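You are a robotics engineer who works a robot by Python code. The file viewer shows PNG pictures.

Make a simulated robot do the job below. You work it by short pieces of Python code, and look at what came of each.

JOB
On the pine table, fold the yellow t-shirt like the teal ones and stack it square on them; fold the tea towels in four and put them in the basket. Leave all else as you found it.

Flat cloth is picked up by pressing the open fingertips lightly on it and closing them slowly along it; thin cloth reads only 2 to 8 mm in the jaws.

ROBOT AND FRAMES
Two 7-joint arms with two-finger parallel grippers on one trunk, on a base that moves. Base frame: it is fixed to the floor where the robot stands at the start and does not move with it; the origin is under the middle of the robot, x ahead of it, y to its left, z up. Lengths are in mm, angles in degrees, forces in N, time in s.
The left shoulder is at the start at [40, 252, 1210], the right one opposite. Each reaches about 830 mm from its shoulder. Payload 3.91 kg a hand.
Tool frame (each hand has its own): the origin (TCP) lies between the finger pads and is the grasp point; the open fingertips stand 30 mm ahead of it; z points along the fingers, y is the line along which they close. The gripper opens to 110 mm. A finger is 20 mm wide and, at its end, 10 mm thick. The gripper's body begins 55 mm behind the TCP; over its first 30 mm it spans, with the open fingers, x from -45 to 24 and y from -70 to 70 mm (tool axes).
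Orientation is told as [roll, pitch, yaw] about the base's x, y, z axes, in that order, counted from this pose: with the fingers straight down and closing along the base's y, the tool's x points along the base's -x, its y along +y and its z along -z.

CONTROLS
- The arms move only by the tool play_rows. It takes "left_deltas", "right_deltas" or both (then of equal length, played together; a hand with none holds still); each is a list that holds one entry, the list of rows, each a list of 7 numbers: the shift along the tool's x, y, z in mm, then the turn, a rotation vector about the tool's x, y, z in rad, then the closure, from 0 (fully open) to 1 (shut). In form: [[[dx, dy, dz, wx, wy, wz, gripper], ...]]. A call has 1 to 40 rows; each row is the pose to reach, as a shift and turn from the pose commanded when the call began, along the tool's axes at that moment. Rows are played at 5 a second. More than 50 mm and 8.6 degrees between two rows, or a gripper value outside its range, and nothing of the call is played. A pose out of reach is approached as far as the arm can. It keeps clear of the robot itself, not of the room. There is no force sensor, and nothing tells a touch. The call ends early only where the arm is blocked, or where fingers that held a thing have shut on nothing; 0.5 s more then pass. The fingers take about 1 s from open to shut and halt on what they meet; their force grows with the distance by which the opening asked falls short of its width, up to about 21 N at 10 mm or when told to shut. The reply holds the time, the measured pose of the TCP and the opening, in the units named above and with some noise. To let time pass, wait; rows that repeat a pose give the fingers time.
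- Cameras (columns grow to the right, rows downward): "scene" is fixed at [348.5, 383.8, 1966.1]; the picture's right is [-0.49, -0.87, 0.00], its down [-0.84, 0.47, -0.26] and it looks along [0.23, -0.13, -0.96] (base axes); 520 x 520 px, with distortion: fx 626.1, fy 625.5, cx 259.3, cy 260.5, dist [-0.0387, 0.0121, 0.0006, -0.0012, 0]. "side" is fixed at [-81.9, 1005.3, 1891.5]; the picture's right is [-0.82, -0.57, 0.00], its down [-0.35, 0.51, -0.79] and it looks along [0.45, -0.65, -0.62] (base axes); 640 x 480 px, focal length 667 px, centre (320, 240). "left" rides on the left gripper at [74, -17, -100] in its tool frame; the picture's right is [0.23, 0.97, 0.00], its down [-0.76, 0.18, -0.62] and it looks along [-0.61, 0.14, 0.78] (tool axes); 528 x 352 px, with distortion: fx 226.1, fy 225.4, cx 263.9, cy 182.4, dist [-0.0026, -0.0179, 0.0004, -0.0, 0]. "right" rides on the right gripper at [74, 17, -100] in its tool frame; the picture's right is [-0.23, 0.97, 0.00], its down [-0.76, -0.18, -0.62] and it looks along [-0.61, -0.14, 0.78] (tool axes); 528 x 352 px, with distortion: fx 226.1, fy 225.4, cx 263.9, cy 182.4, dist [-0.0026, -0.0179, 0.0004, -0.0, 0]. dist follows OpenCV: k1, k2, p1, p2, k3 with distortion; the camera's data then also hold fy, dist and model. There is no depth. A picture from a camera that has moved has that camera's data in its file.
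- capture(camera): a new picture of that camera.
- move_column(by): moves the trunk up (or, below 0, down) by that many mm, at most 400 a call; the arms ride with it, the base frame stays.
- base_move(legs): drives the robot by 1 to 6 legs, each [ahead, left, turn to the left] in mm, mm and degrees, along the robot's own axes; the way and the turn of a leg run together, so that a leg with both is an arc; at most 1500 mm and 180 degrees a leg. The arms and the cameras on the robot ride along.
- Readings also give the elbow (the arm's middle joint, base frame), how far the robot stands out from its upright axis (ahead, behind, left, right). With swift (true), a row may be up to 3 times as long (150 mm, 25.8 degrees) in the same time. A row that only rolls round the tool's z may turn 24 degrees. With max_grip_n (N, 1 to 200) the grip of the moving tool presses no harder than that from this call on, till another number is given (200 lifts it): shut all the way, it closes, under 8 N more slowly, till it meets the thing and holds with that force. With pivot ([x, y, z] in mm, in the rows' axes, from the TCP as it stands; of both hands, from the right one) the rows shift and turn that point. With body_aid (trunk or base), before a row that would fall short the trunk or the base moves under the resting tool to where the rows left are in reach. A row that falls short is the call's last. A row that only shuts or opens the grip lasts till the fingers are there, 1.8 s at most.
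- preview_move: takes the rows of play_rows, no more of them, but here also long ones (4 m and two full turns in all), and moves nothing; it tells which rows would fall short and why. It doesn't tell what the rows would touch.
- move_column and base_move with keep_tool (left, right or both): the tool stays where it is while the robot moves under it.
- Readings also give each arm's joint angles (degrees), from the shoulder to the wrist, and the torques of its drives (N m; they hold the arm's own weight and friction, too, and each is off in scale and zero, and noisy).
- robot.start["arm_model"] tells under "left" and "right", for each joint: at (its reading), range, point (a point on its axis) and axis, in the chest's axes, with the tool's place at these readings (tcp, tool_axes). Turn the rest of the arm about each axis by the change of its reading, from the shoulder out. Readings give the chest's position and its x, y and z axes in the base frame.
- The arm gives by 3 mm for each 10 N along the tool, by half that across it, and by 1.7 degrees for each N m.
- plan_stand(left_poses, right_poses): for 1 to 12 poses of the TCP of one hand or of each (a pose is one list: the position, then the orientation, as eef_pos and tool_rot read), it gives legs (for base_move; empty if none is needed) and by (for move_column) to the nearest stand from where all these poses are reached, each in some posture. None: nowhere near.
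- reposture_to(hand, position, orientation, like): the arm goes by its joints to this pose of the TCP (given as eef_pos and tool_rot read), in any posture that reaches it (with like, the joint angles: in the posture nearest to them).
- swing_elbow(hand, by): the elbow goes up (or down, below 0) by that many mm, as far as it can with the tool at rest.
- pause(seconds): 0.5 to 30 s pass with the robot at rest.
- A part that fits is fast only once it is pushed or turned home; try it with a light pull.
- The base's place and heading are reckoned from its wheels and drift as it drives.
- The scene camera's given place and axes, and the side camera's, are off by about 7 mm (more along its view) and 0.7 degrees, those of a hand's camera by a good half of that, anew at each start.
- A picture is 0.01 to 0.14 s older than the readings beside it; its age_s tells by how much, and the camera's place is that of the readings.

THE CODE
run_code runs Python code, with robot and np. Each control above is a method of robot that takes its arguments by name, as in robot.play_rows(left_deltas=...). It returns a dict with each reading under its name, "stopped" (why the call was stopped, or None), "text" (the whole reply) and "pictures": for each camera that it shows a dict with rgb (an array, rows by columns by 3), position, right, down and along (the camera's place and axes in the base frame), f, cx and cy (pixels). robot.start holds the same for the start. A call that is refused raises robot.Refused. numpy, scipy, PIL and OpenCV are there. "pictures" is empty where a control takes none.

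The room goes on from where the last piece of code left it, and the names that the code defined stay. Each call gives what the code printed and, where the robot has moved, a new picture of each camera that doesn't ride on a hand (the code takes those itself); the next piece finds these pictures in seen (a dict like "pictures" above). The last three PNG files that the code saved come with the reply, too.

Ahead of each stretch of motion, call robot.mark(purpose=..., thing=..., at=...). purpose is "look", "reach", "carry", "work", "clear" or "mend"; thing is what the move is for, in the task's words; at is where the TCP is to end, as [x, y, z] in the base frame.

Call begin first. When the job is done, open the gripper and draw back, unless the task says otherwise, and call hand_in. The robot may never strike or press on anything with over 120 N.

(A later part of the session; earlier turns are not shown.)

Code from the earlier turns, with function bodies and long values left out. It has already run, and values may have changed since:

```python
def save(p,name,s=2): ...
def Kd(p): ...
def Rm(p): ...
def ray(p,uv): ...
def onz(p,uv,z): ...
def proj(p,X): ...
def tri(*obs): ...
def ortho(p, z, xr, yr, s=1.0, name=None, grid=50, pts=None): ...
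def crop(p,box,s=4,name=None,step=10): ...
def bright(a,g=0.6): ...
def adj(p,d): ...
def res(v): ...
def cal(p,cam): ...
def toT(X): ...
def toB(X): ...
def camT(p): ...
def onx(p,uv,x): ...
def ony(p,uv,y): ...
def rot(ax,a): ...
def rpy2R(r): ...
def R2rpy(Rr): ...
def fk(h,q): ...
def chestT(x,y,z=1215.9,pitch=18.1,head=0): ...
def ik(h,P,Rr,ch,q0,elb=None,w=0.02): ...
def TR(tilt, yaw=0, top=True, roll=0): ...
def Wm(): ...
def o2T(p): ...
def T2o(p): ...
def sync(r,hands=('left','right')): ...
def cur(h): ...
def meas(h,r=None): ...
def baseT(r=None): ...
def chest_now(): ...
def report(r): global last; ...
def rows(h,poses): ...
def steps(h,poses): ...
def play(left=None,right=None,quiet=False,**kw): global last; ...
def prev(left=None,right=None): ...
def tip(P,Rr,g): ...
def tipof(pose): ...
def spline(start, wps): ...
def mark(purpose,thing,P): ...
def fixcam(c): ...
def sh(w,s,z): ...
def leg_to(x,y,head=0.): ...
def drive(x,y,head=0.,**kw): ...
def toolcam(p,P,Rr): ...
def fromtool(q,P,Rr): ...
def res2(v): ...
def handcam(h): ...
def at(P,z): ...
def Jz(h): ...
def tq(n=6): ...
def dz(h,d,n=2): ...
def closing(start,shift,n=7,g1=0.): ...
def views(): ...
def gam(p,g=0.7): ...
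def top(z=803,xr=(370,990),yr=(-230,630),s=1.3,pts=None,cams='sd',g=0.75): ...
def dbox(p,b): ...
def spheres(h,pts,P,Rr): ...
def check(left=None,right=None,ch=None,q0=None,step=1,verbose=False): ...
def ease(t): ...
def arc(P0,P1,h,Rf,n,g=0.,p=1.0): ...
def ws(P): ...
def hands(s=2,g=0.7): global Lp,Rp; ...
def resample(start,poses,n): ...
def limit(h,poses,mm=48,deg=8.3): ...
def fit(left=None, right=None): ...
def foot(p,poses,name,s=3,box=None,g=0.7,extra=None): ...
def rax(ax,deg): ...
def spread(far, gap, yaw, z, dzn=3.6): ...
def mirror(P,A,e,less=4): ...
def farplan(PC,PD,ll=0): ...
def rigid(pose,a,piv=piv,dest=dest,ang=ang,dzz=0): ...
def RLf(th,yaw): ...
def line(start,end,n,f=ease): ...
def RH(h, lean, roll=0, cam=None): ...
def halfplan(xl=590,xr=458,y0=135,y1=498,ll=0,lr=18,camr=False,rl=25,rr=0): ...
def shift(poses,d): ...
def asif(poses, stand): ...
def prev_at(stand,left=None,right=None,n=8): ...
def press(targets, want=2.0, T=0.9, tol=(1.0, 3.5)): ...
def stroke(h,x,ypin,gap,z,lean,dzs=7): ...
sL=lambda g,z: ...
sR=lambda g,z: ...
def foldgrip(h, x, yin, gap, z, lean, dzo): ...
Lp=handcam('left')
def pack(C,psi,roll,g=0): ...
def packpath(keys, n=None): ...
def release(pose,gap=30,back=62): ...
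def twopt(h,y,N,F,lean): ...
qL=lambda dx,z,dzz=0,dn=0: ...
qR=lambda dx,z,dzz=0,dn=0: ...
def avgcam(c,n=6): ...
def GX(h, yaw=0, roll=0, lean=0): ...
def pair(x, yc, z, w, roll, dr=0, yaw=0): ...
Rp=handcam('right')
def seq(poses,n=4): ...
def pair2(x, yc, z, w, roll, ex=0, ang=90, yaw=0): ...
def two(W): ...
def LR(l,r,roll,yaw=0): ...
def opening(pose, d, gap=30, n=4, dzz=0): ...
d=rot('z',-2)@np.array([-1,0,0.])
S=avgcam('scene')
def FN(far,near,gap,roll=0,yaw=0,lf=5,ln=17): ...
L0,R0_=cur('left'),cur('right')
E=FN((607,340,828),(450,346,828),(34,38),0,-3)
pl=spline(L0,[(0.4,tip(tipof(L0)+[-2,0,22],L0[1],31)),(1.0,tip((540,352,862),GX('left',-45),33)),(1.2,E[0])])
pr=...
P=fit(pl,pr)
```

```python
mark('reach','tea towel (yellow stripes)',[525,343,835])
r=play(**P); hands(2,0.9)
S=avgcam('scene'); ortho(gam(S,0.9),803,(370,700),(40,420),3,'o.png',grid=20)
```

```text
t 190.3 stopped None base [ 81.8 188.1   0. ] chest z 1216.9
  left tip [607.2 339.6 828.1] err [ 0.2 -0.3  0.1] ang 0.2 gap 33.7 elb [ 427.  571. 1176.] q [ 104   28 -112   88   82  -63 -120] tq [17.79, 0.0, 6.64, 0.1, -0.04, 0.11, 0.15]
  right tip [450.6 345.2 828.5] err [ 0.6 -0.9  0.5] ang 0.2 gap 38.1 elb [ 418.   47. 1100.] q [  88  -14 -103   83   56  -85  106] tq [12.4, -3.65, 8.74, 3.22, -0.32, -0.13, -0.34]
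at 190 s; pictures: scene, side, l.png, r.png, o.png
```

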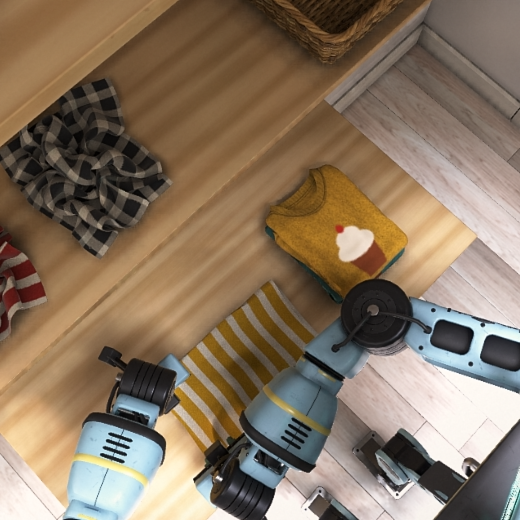

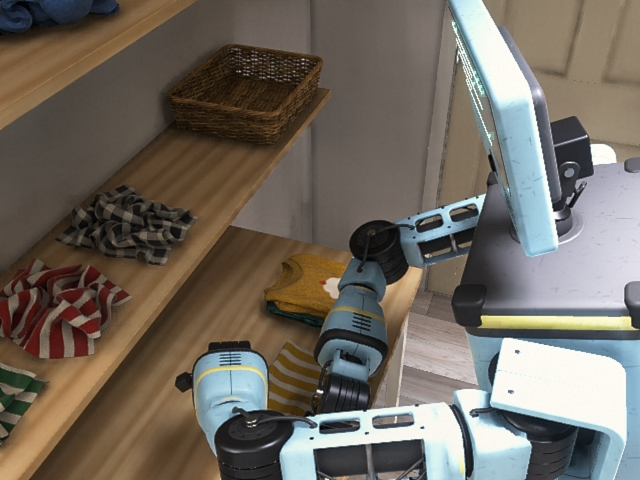

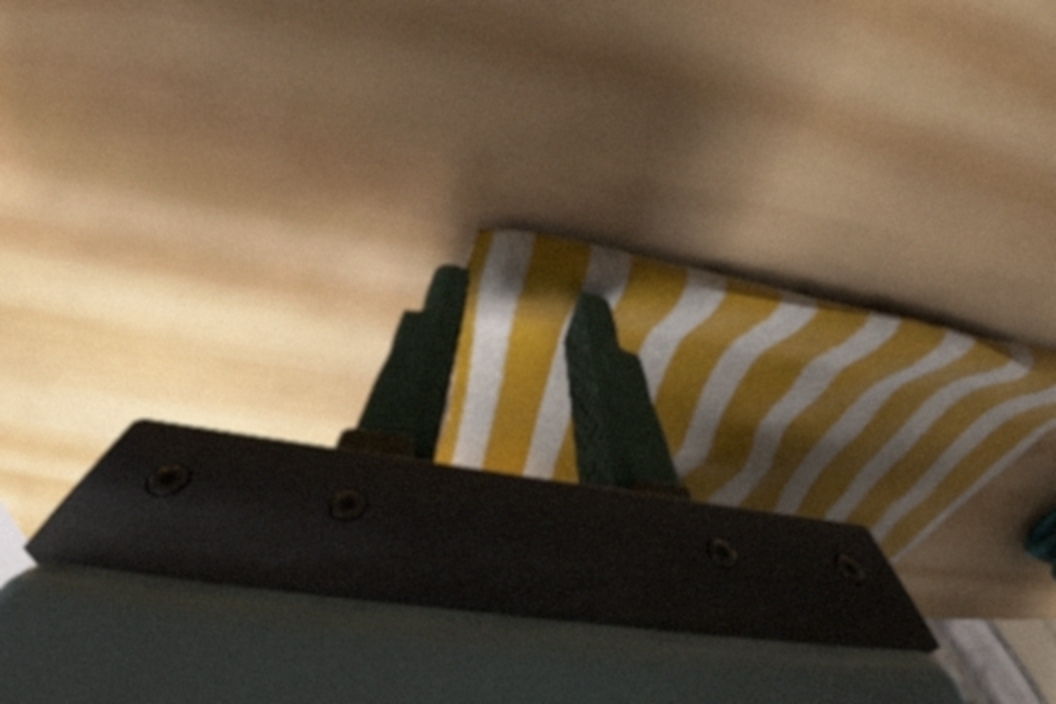

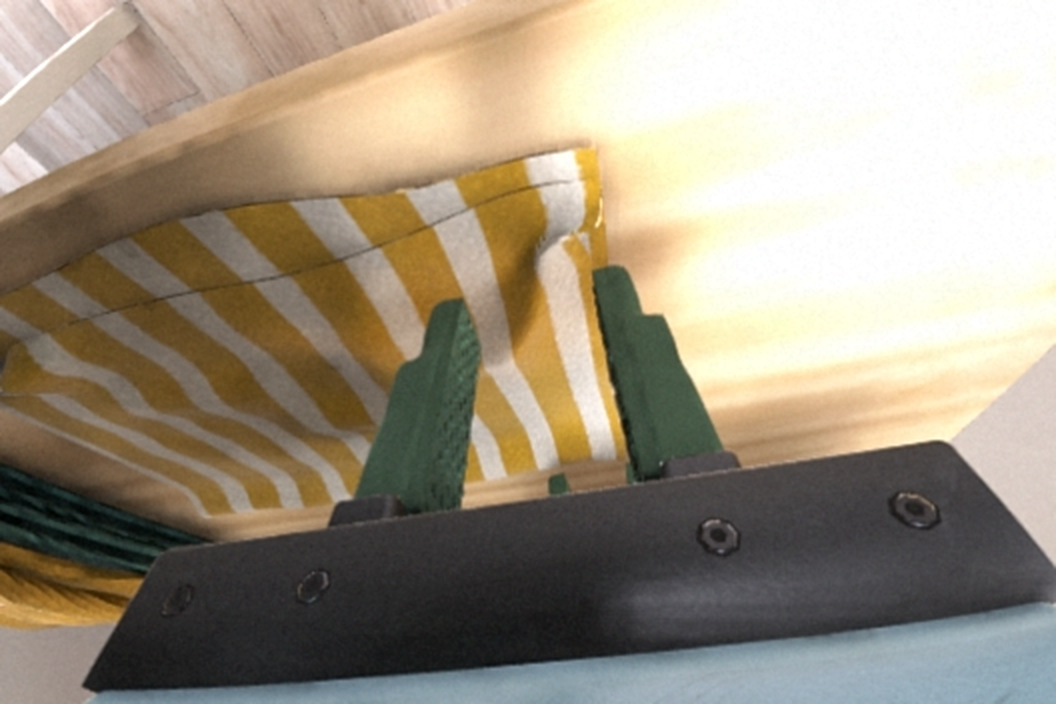

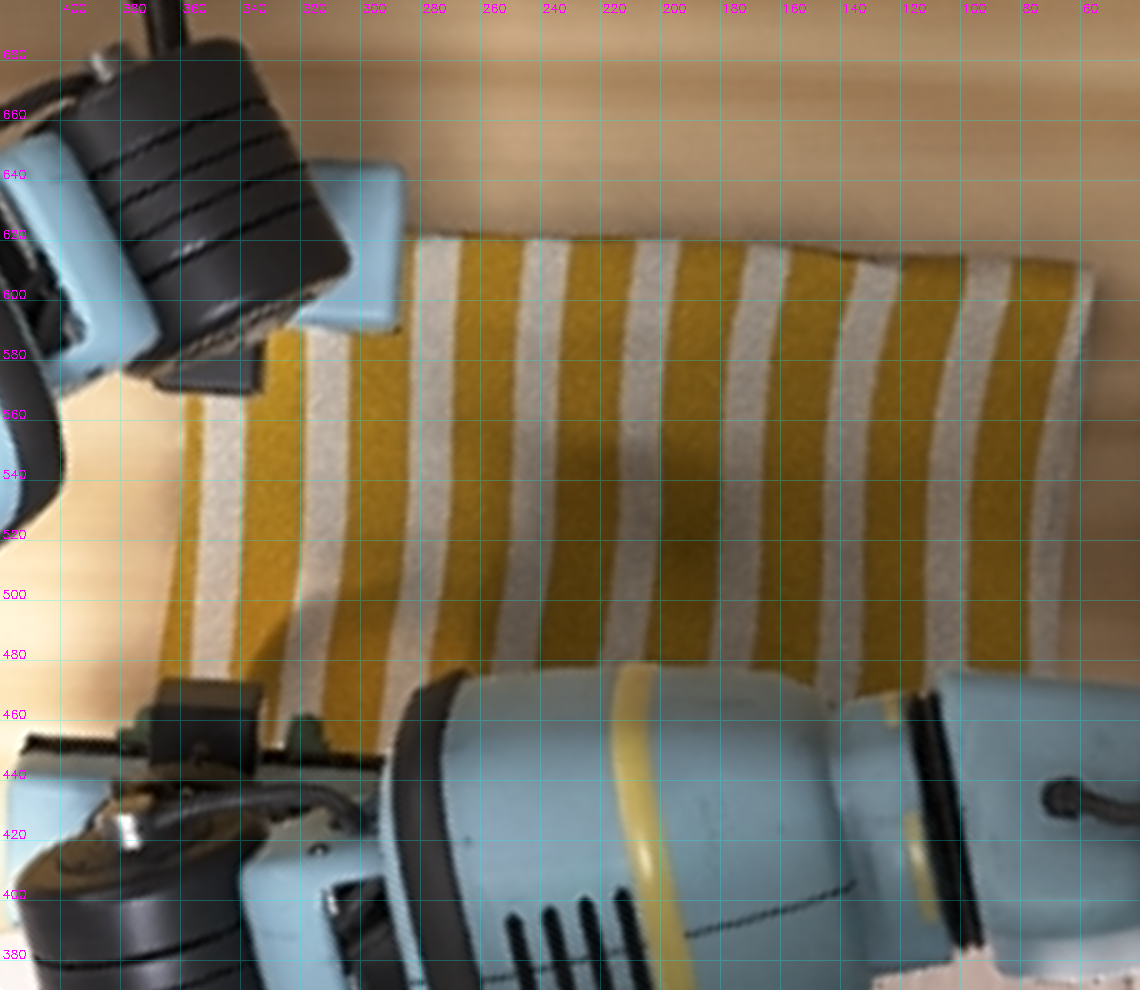

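```python
ortho(gam(Rp,0.9),803,(390,540),(260,410),6,'r.png',grid=10)
ortho(gam(Lp,0.75),804,(520,670),(260,410),6,'l.png',grid=10)
crop(gam(Rp,0.9),(230,60,340,170),8,'c.png')
```

```text
at 190 s; pictures: r.png, l.png, c.png
```

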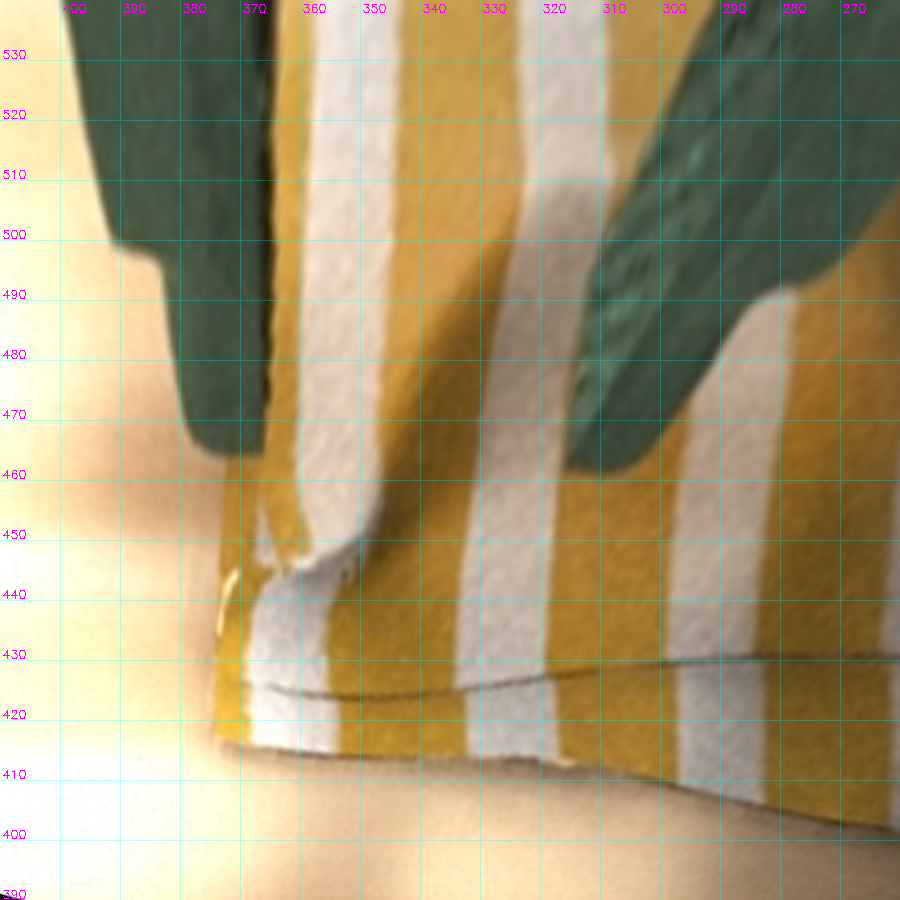

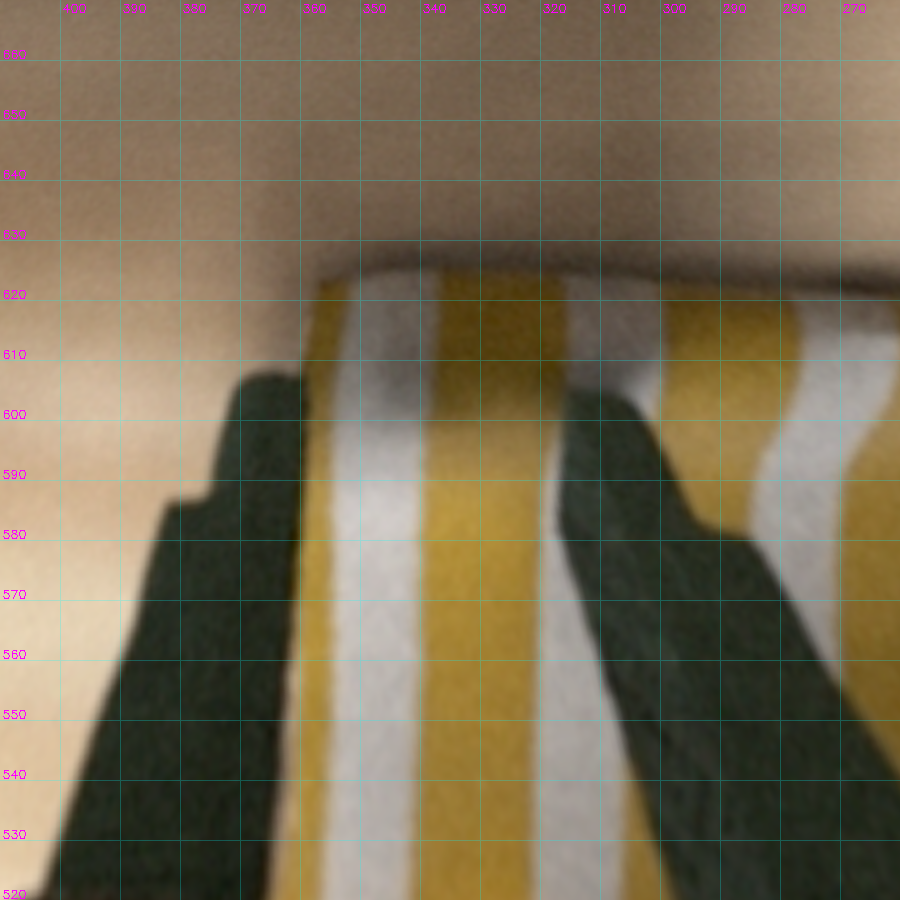

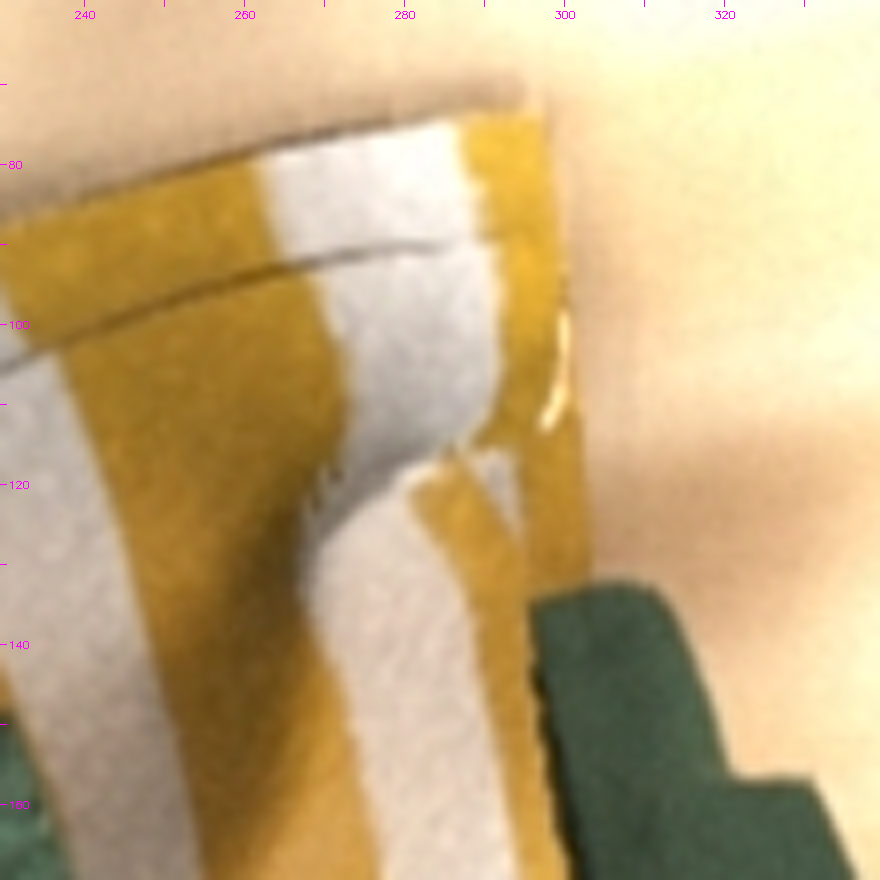

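```python
E=FN((606,344.5,797.4),(441,356.5,797.3),(34,38),3,-3,4,10)
mark('reach','tea towel (yellow stripes)',[523,350,828])
H=FN((606,344.5,812),(441,356.5,812),(34,38),3,-3,4,10)
P=two([(0.6,H),(0.6,E)]); r=play(**P); hands(2,0.85)
```

```text
t 191.6 stopped None base [ 81.8 188.1   0. ] chest z 1217.3
  left tip [606.2 343.9 800.5] err [ 0.1 -0.8  3.1] ang 0.3 gap 33.7 elb [ 422.  574. 1157.] q [ 100   28 -112   84   83  -60 -124] tq [14.85, -0.66, 5.14, 0.22, -0.15, 0.46, 0.06]
  right tip [441.  355.8 800.9] err [-0.1 -0.8  3.6] ang 0.3 gap 38.1 elb [ 402.   68. 1083.] q [  84  -18 -102   73   60  -84   99] tq [8.96, -4.83, 5.71, 2.36, 0.15, 0.37, -0.32]
at 192 s; pictures: scene, side, l.png, r.png
```

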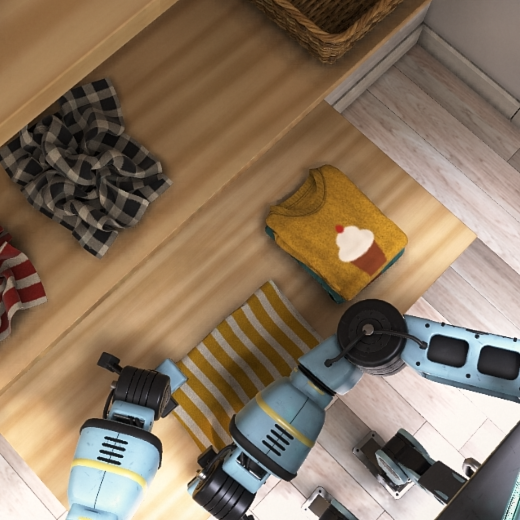

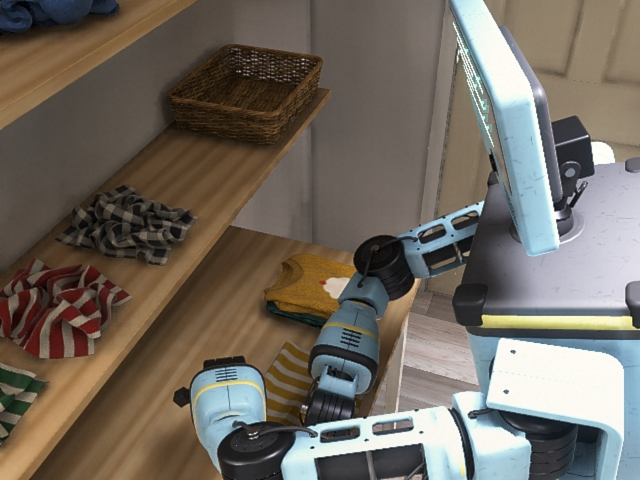

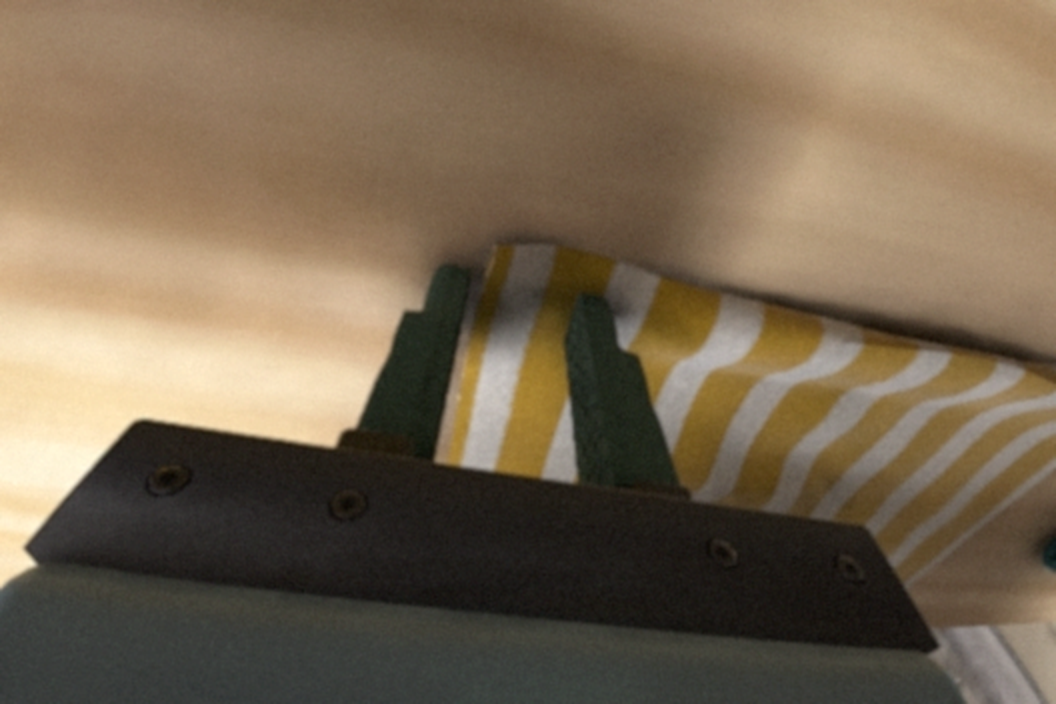

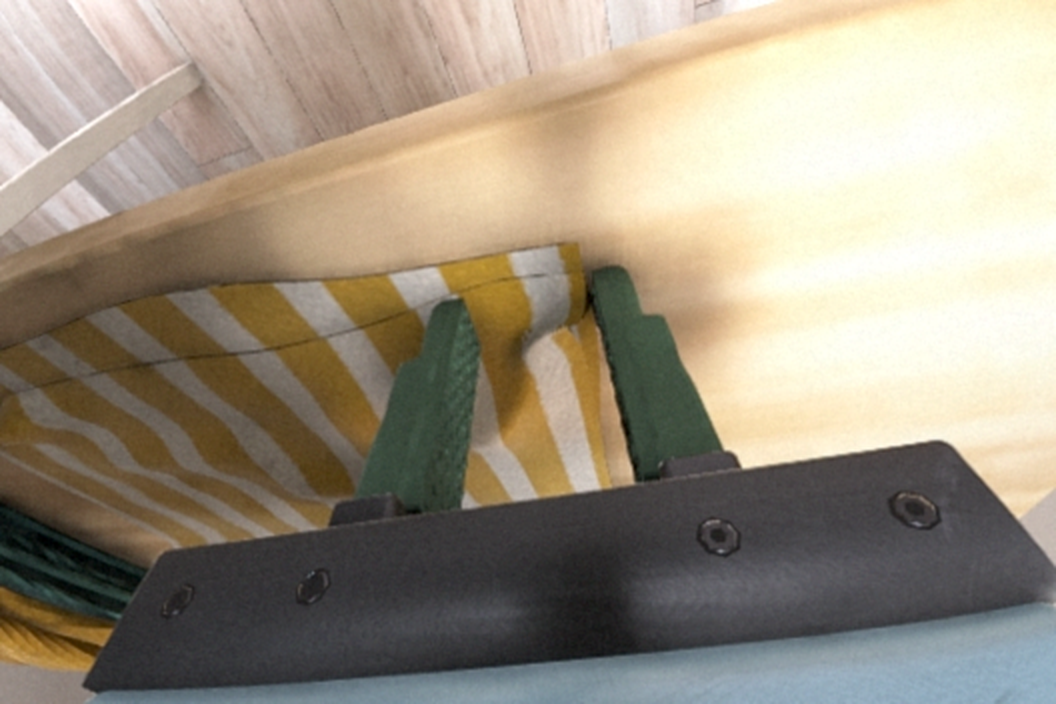

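```python
dn=rot('z',-3)@np.array([0,-1,0.])
cl=closing(cur('left'),dn*15+[0,0,0.3],7); cr=closing(cur('right'),dn*17+[0,0,0.6],7)
r=play(left=cl+[cl[-1]],right=cr+[cr[-1]]); hands(2,0.85)
```

```text
t 193.6 stopped None base [ 81.8 188.1   0. ] chest z 1216.3
  left tip [604.2 328.8 800.8] err [-0.9 -0.8  3.1] ang 0.2 gap 4.4 elb [ 426.  565. 1154.] q [ 100   27 -111   84   83  -60 -122] tq [15.81, -0.76, 5.44, -0.14, -0.24, 0.56, 0.07]
  right tip [439.3 341.7 801.5] err [-0.9  1.9  3.6] ang 0.5 gap 4.8 elb [ 410.   52. 1086.] q [  86  -15 -103   77   61  -84  101] tq [9.45, -2.56, 5.33, 2.79, 0.69, -0.5, -0.31]
at 194 s; pictures: scene, side, l.png, r.png
```

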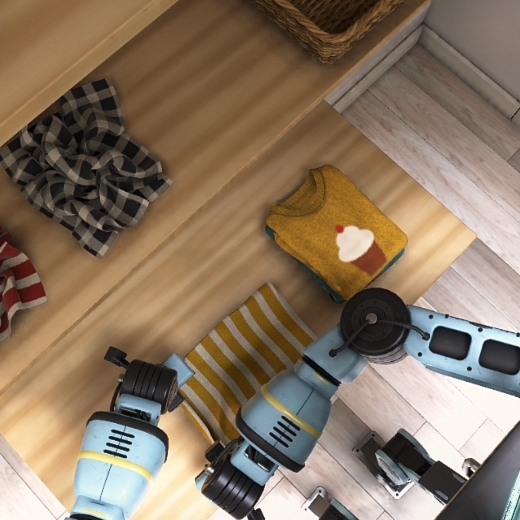

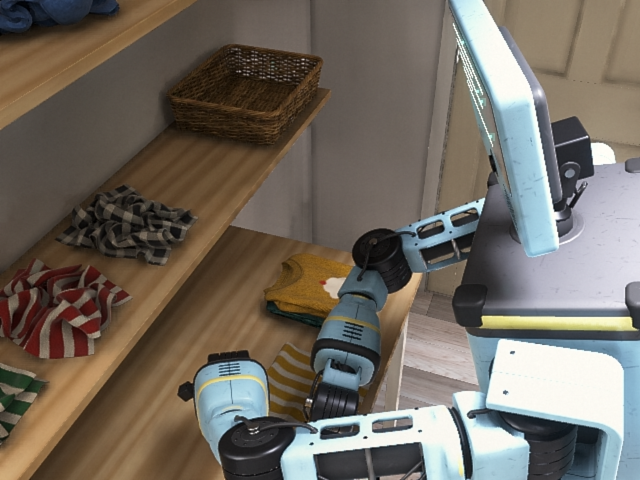

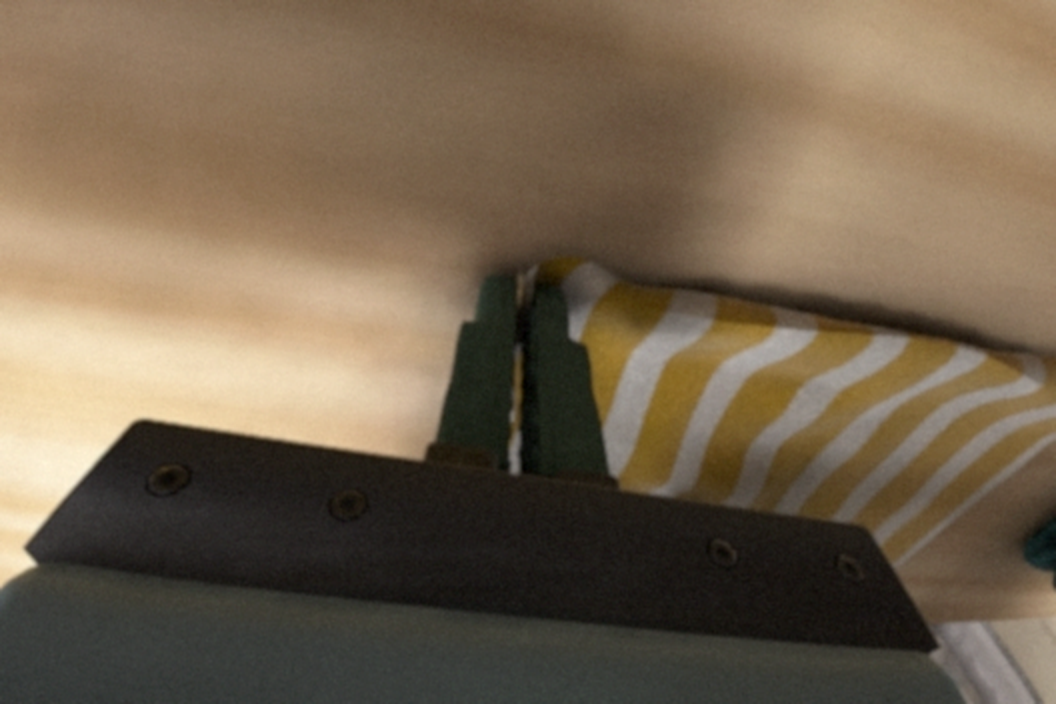

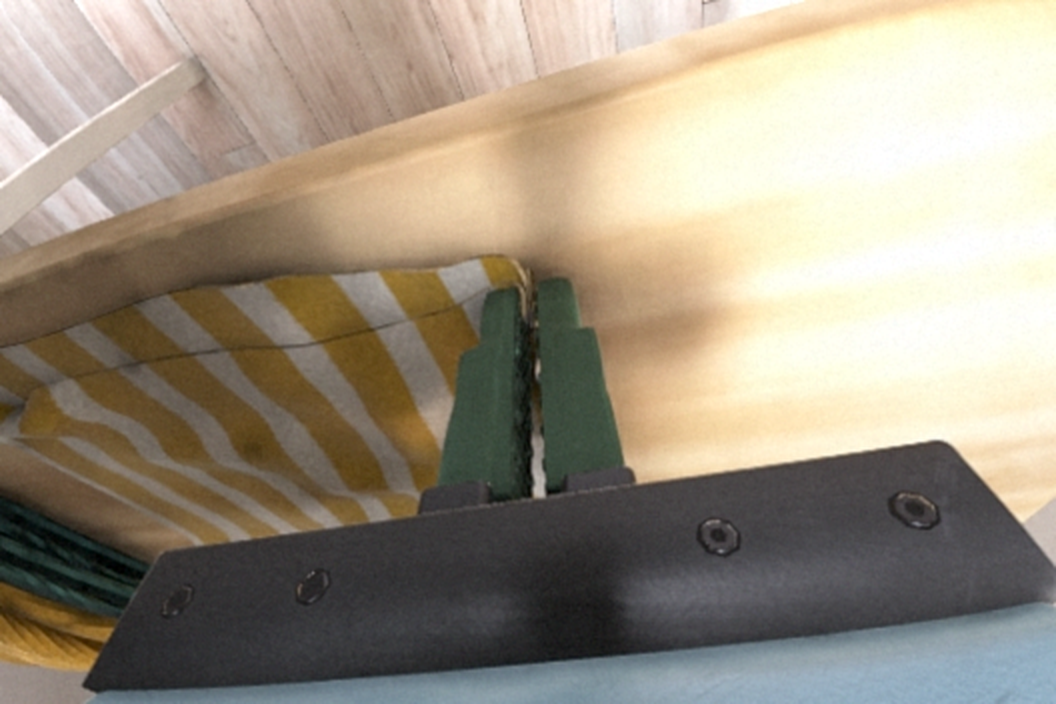

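```python
W=[(0.8,FN((602,285,862),(437,298,861),0,-2,-3,5,13)),(0.8,FN((598,204,917),(434,219,914),0,-8,-3,7,18)),(1.4,FN((593,108,835),(429,125,835),0,-8,-3,5,19))]
P=two(W); o=check(**P)
E=FN((592,87,808),(428,104,808),0,-8,-3,5,19)
prev(P['left']+[E[0]],P['right']+[E[1]])
```

```text
left ikerr 0.0 {'shelf': (48, 'cam', 7), 'upper': (362, 'fore', 7), 'wall': (276, 'cam', 0), 'table': (79, 'body', 0), 'basket': (223, 'wrist', 14)} qmin [  99.  -14. -111.   53.   82.  -79. -121.] qmax [ 111.   26. -108.   87.   87.  -61. -108.]
right ikerr 0.0 {'shelf': (192, 'fore', 6), 'upper': (435, 'fore', 7), 'wall': (475, 'fore', 6), 'table': (80, 'body', 0), 'basket': (199, 'fore', 7)} qmin [  86.  -14. -108.   79.   40.  -89.  102.] qmax [ 96.  29. -97. 129.  61. -80. 115.]
arm-arm (42, 'fore', 'wrist', 0)
left rows 16 max step [34.2  1.9]
right rows 16 max step [34.2  2.5]
every row is in reach
at 194 s; pictures: scene, side
```

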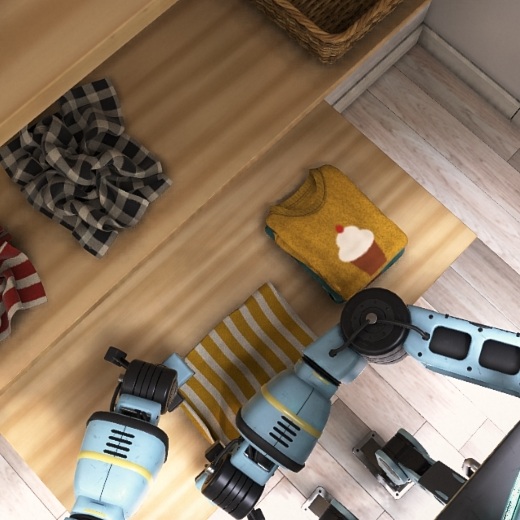

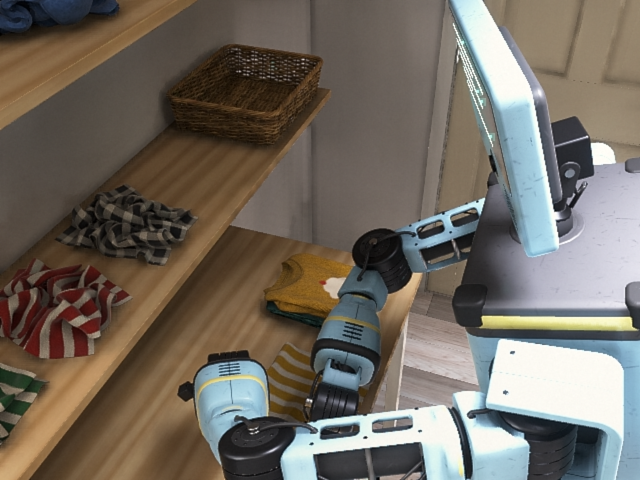

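```python
mark('work','tea towel (yellow stripes)',[510,95,838])
P=two(W[:2]); r=play(**P); hands(2,0.85)
S=avgcam('scene'); ortho(gam(S,0.9),803,(370,700),(20,400),3,'o.png',grid=20)
```

```text
t 195.8 stopped None base [ 81.8 188.1   0. ] chest z 1216.8
  left tip [597.9 203.2 917.7] err [-0.1 -0.8  0.7] ang 0.2 gap 3.7 elb [ 455.  448. 1221.] q [ 111    6 -108   81   87  -78 -108] tq [18.46, 0.94, 6.77, -0.81, -0.37, 0.05, 0.1]
  right tip [433.9 219.1 915.1] err [-0.2  0.2  1. ] ang 0.3 gap 3.4 elb [ 446. -103. 1138.] q [ 96  12 -97 122  55 -89 116] tq [12.32, -1.37, 8.86, 2.74, -0.17, -0.06, -0.3]
at 196 s; pictures: scene, side, l.png, r.png, o.png
```

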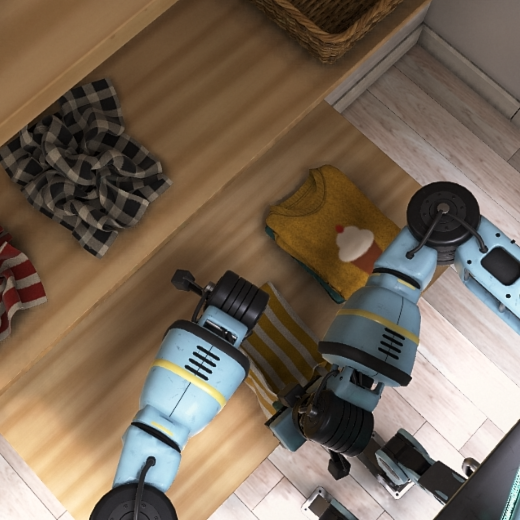

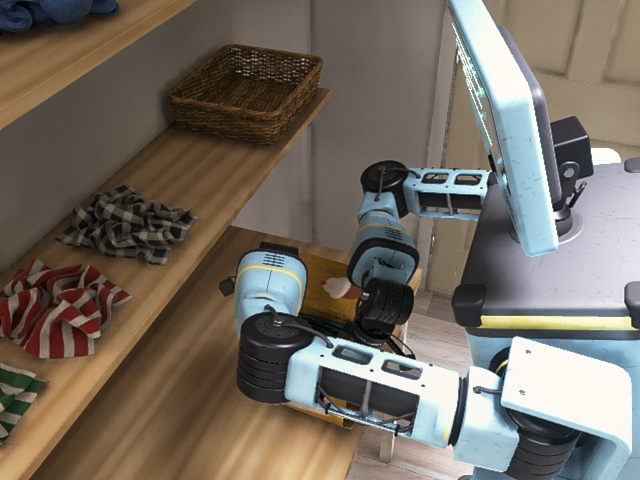

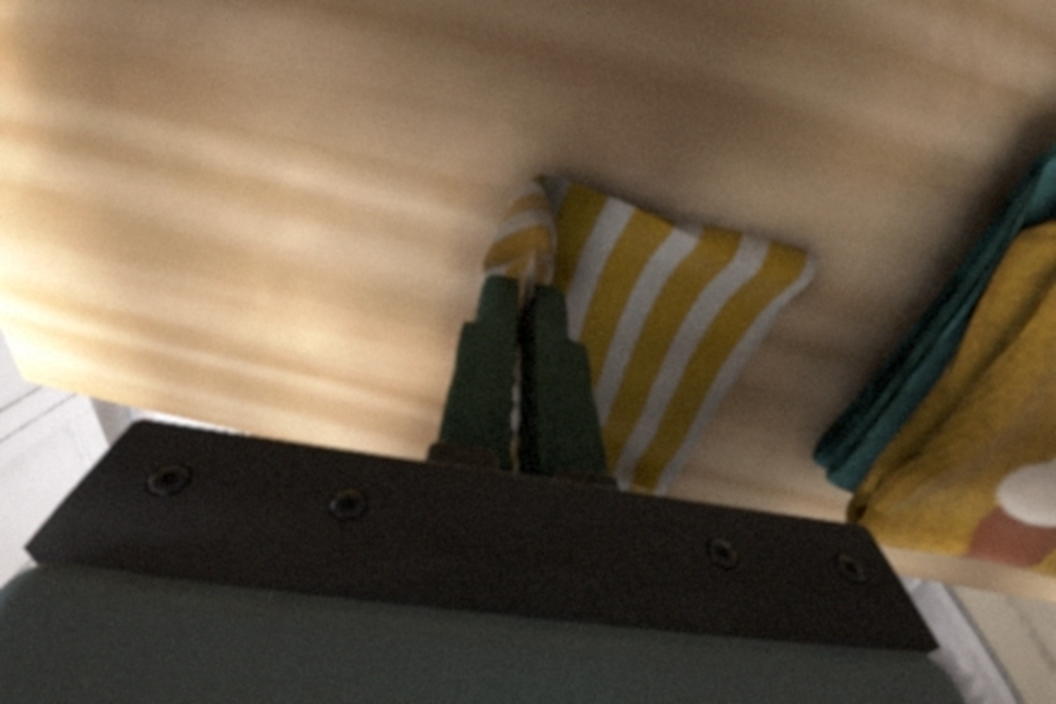

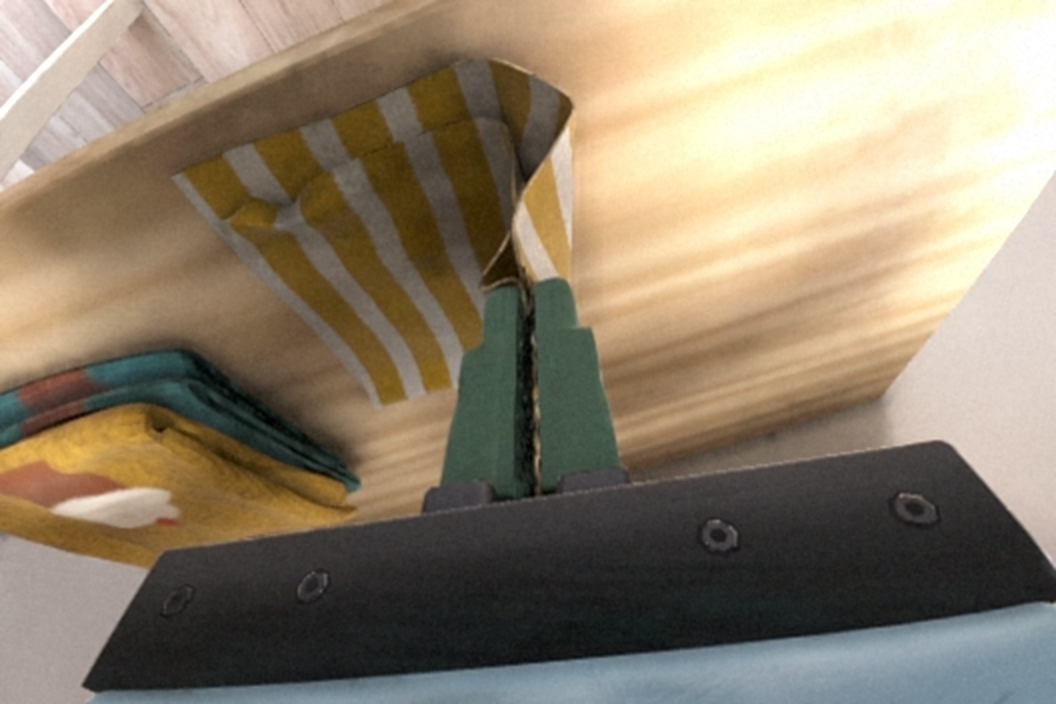

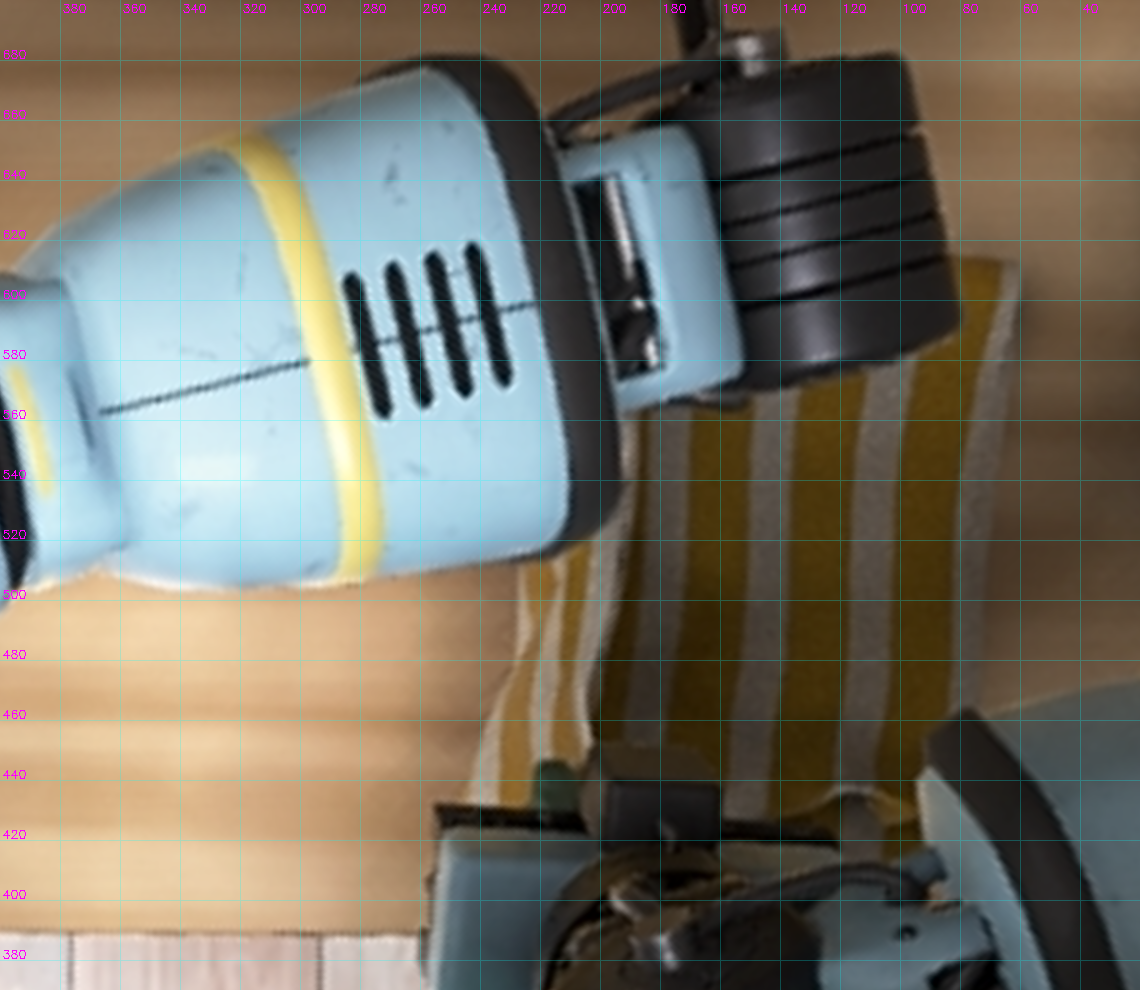

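```python
print(onz(Lp,np.array((812,255))/2,808).round(1),onz(Rp,np.array((172,178))/2,802).round(1),onz(Rp,np.array((222,220))/2,804).round(1))
P=two([(1.4,FN((594,110,836),(430,127,836),0,-8,-3,5,19))]); r=play(**P); hands(2,0.8)
```

```text
[611.4  62.5 808. ] [400.8  85.7 802. ] [425.3  89.4 804. ]
t 197.8 stopped None base [ 81.8 188.1   0. ] chest z 1215.9
  left tip [593.8 109.5 836.1] err [-0.4 -0.5  0.1] ang 0.4 gap 3.7 elb [ 435.  338. 1152.] q [ 100  -13 -110   54   85  -76 -113] tq [18.85, -0.77, 5.36, -0.64, -0.34, 0.02, 0.08]
  right tip [429.6 126.8 836.3] err [-0.3 -0.1  0.3] ang 0.3 gap 3.4 elb [ 413. -195. 1107.] q [  90   28 -108  129   40  -80  113] tq [11.49, -0.53, 7.85, 4.43, -0.07, -0.08, -0.25]
at 198 s; pictures: scene, side, l.png, r.png
```

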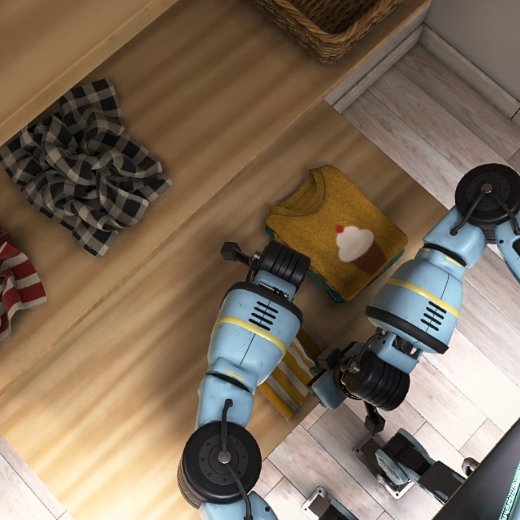

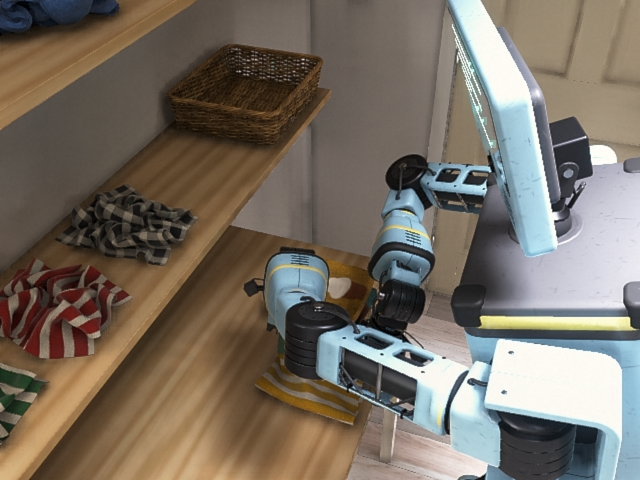

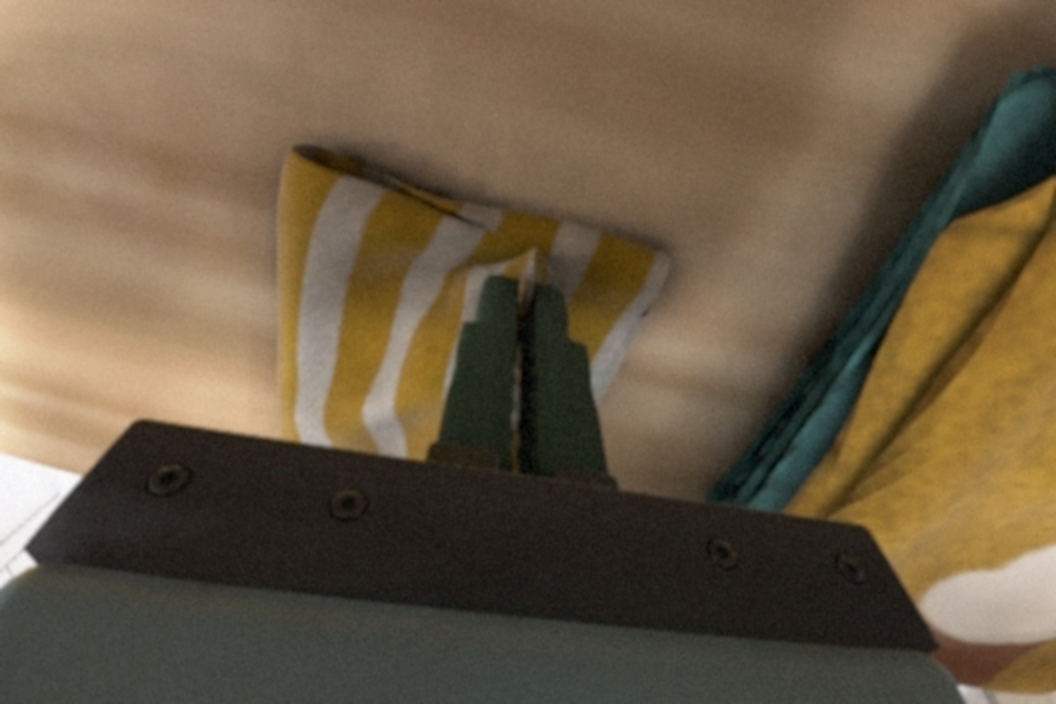

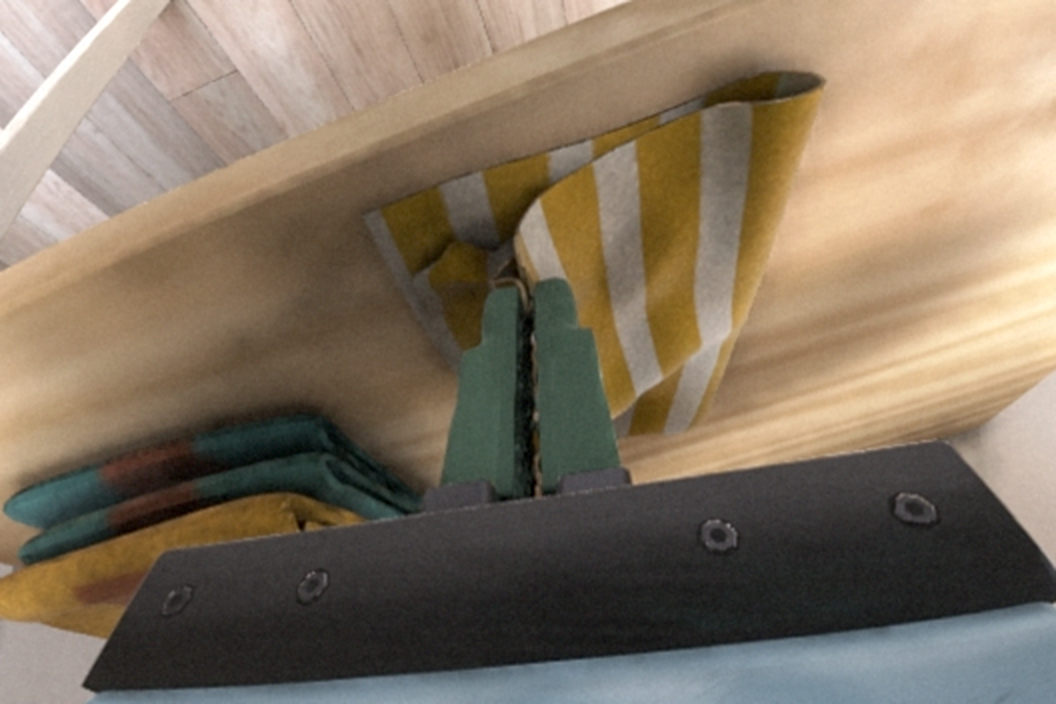

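```python
for nm,p,uv,z in [('far corner',Lp,(668,257),808),('far fold',Lp,(292,148),808),('far fold mid',Lp,(280,330),808),('near corner',Rp,(364,214),802),('near fold',Rp,(824,80),808),('near fold mid',Rp,(745,320),808),('far top corner',Lp,(535,248),830)]:
    print(nm,onz(p,np.array(uv)/2-0.25,z).round(1))
ortho(gam(Rp,0.8),806,(380,640),(40,280),3.5,'r.png',grid=20)
ortho(gam(Lp,0.75),806,(380,640),(40,280),3.5,'l.png',grid=20)
```

```text
far corner [611.8  61.3 808. ]
far fold [622.9 201.2 808. ]
far fold mid [544.8 215.2 808. ]
near corner [398.3  86.1 802. ]
near fold [406.  230.4 808. ]
near fold mid [523.3 222.7 808. ]
far top corner [612.1 108.4 830. ]
at 198 s; pictures: r.png, l.png
```

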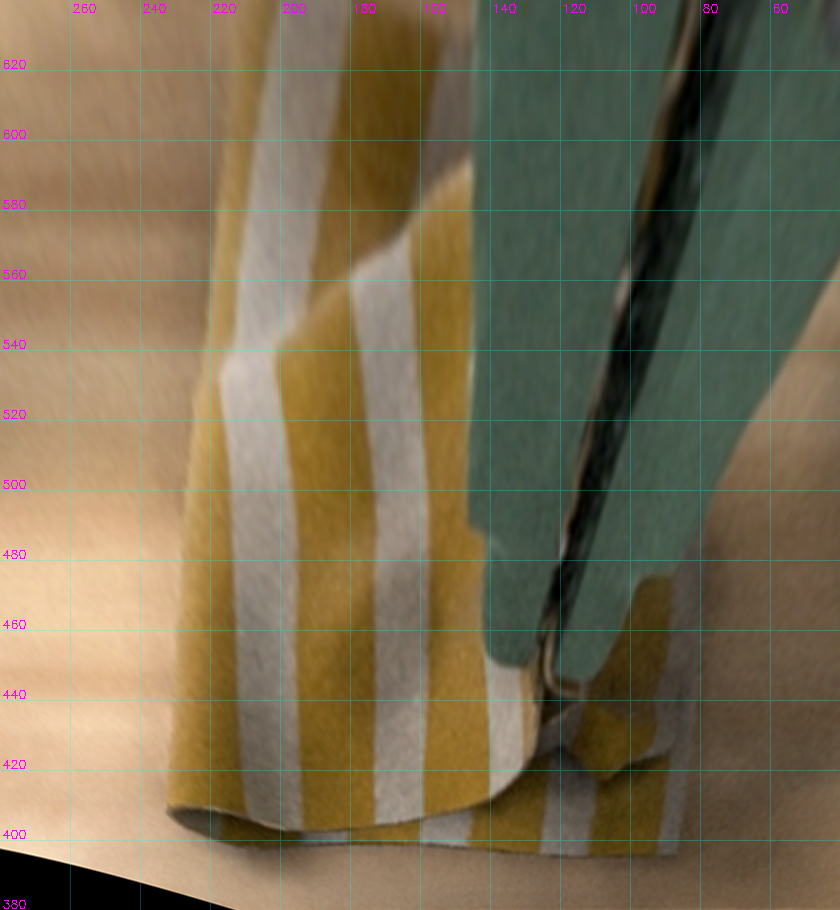

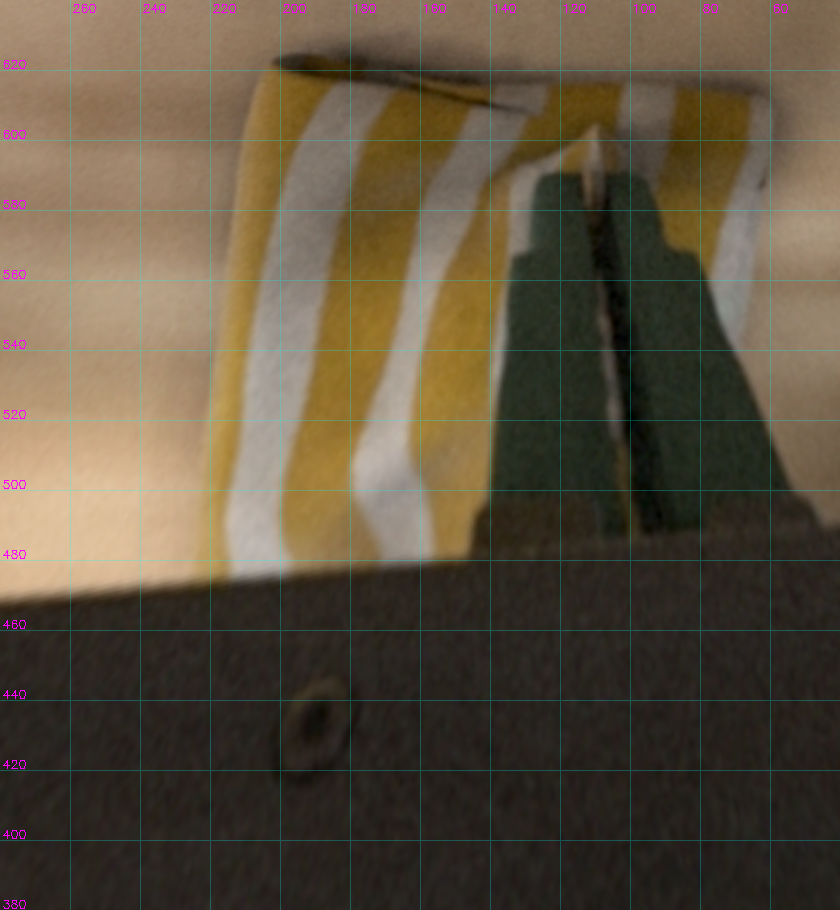

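```python
E=FN((593,87,809),(428,115,808.5),0,-8,-3,5,19)
P=two([(0.8,E)])
def rel(E,g=28,dzz=2.5):
    return opening(E,rot('z',-3)@np.array([0,-1,0.]),g,3,dzz)
a,b=rel(E[0]),rel(E[1])
U=FN(tipof(a[-1])+[0,-4,40],tipof(b[-1])+[0,-4,40],32,-4,-3,5,19)
P=fit(P['left']+a+spline(a[-1],[(0.8,U[0])]),P['right']+b+spline(b[-1],[(0.8,U[1])]))
r=play(**P); hands(2,0.8)
ortho(gam(Rp,0.8),806,(380,640),(40,280),3.5,'o.png',grid=20)
```

```text
t 200.6 stopped None base [ 81.8 188.1   0. ] chest z 1216.3
  left tip [592.9  86.  809.1] err [  0.4  13.8 -42.6] ang 4.1 gap 18.7 elb [ 407.  307. 1100.] q [  87  -18  -93   42   66  -82 -120] tq [17.58, -3.72, 4.0, 1.95, -0.18, -0.04, 0.11]
  right tip [427.9 106.7 810.9] err [  0.5   6.8 -40.3] ang 3.8 gap 18.7 elb [ 401. -212. 1098.] q [  88   31 -111  128   36  -77  112] tq [11.45, 0.1, 7.58, 4.48, -0.31, -0.19, -0.29]
at 201 s; pictures: scene, side, l.png, r.png, o.png
```

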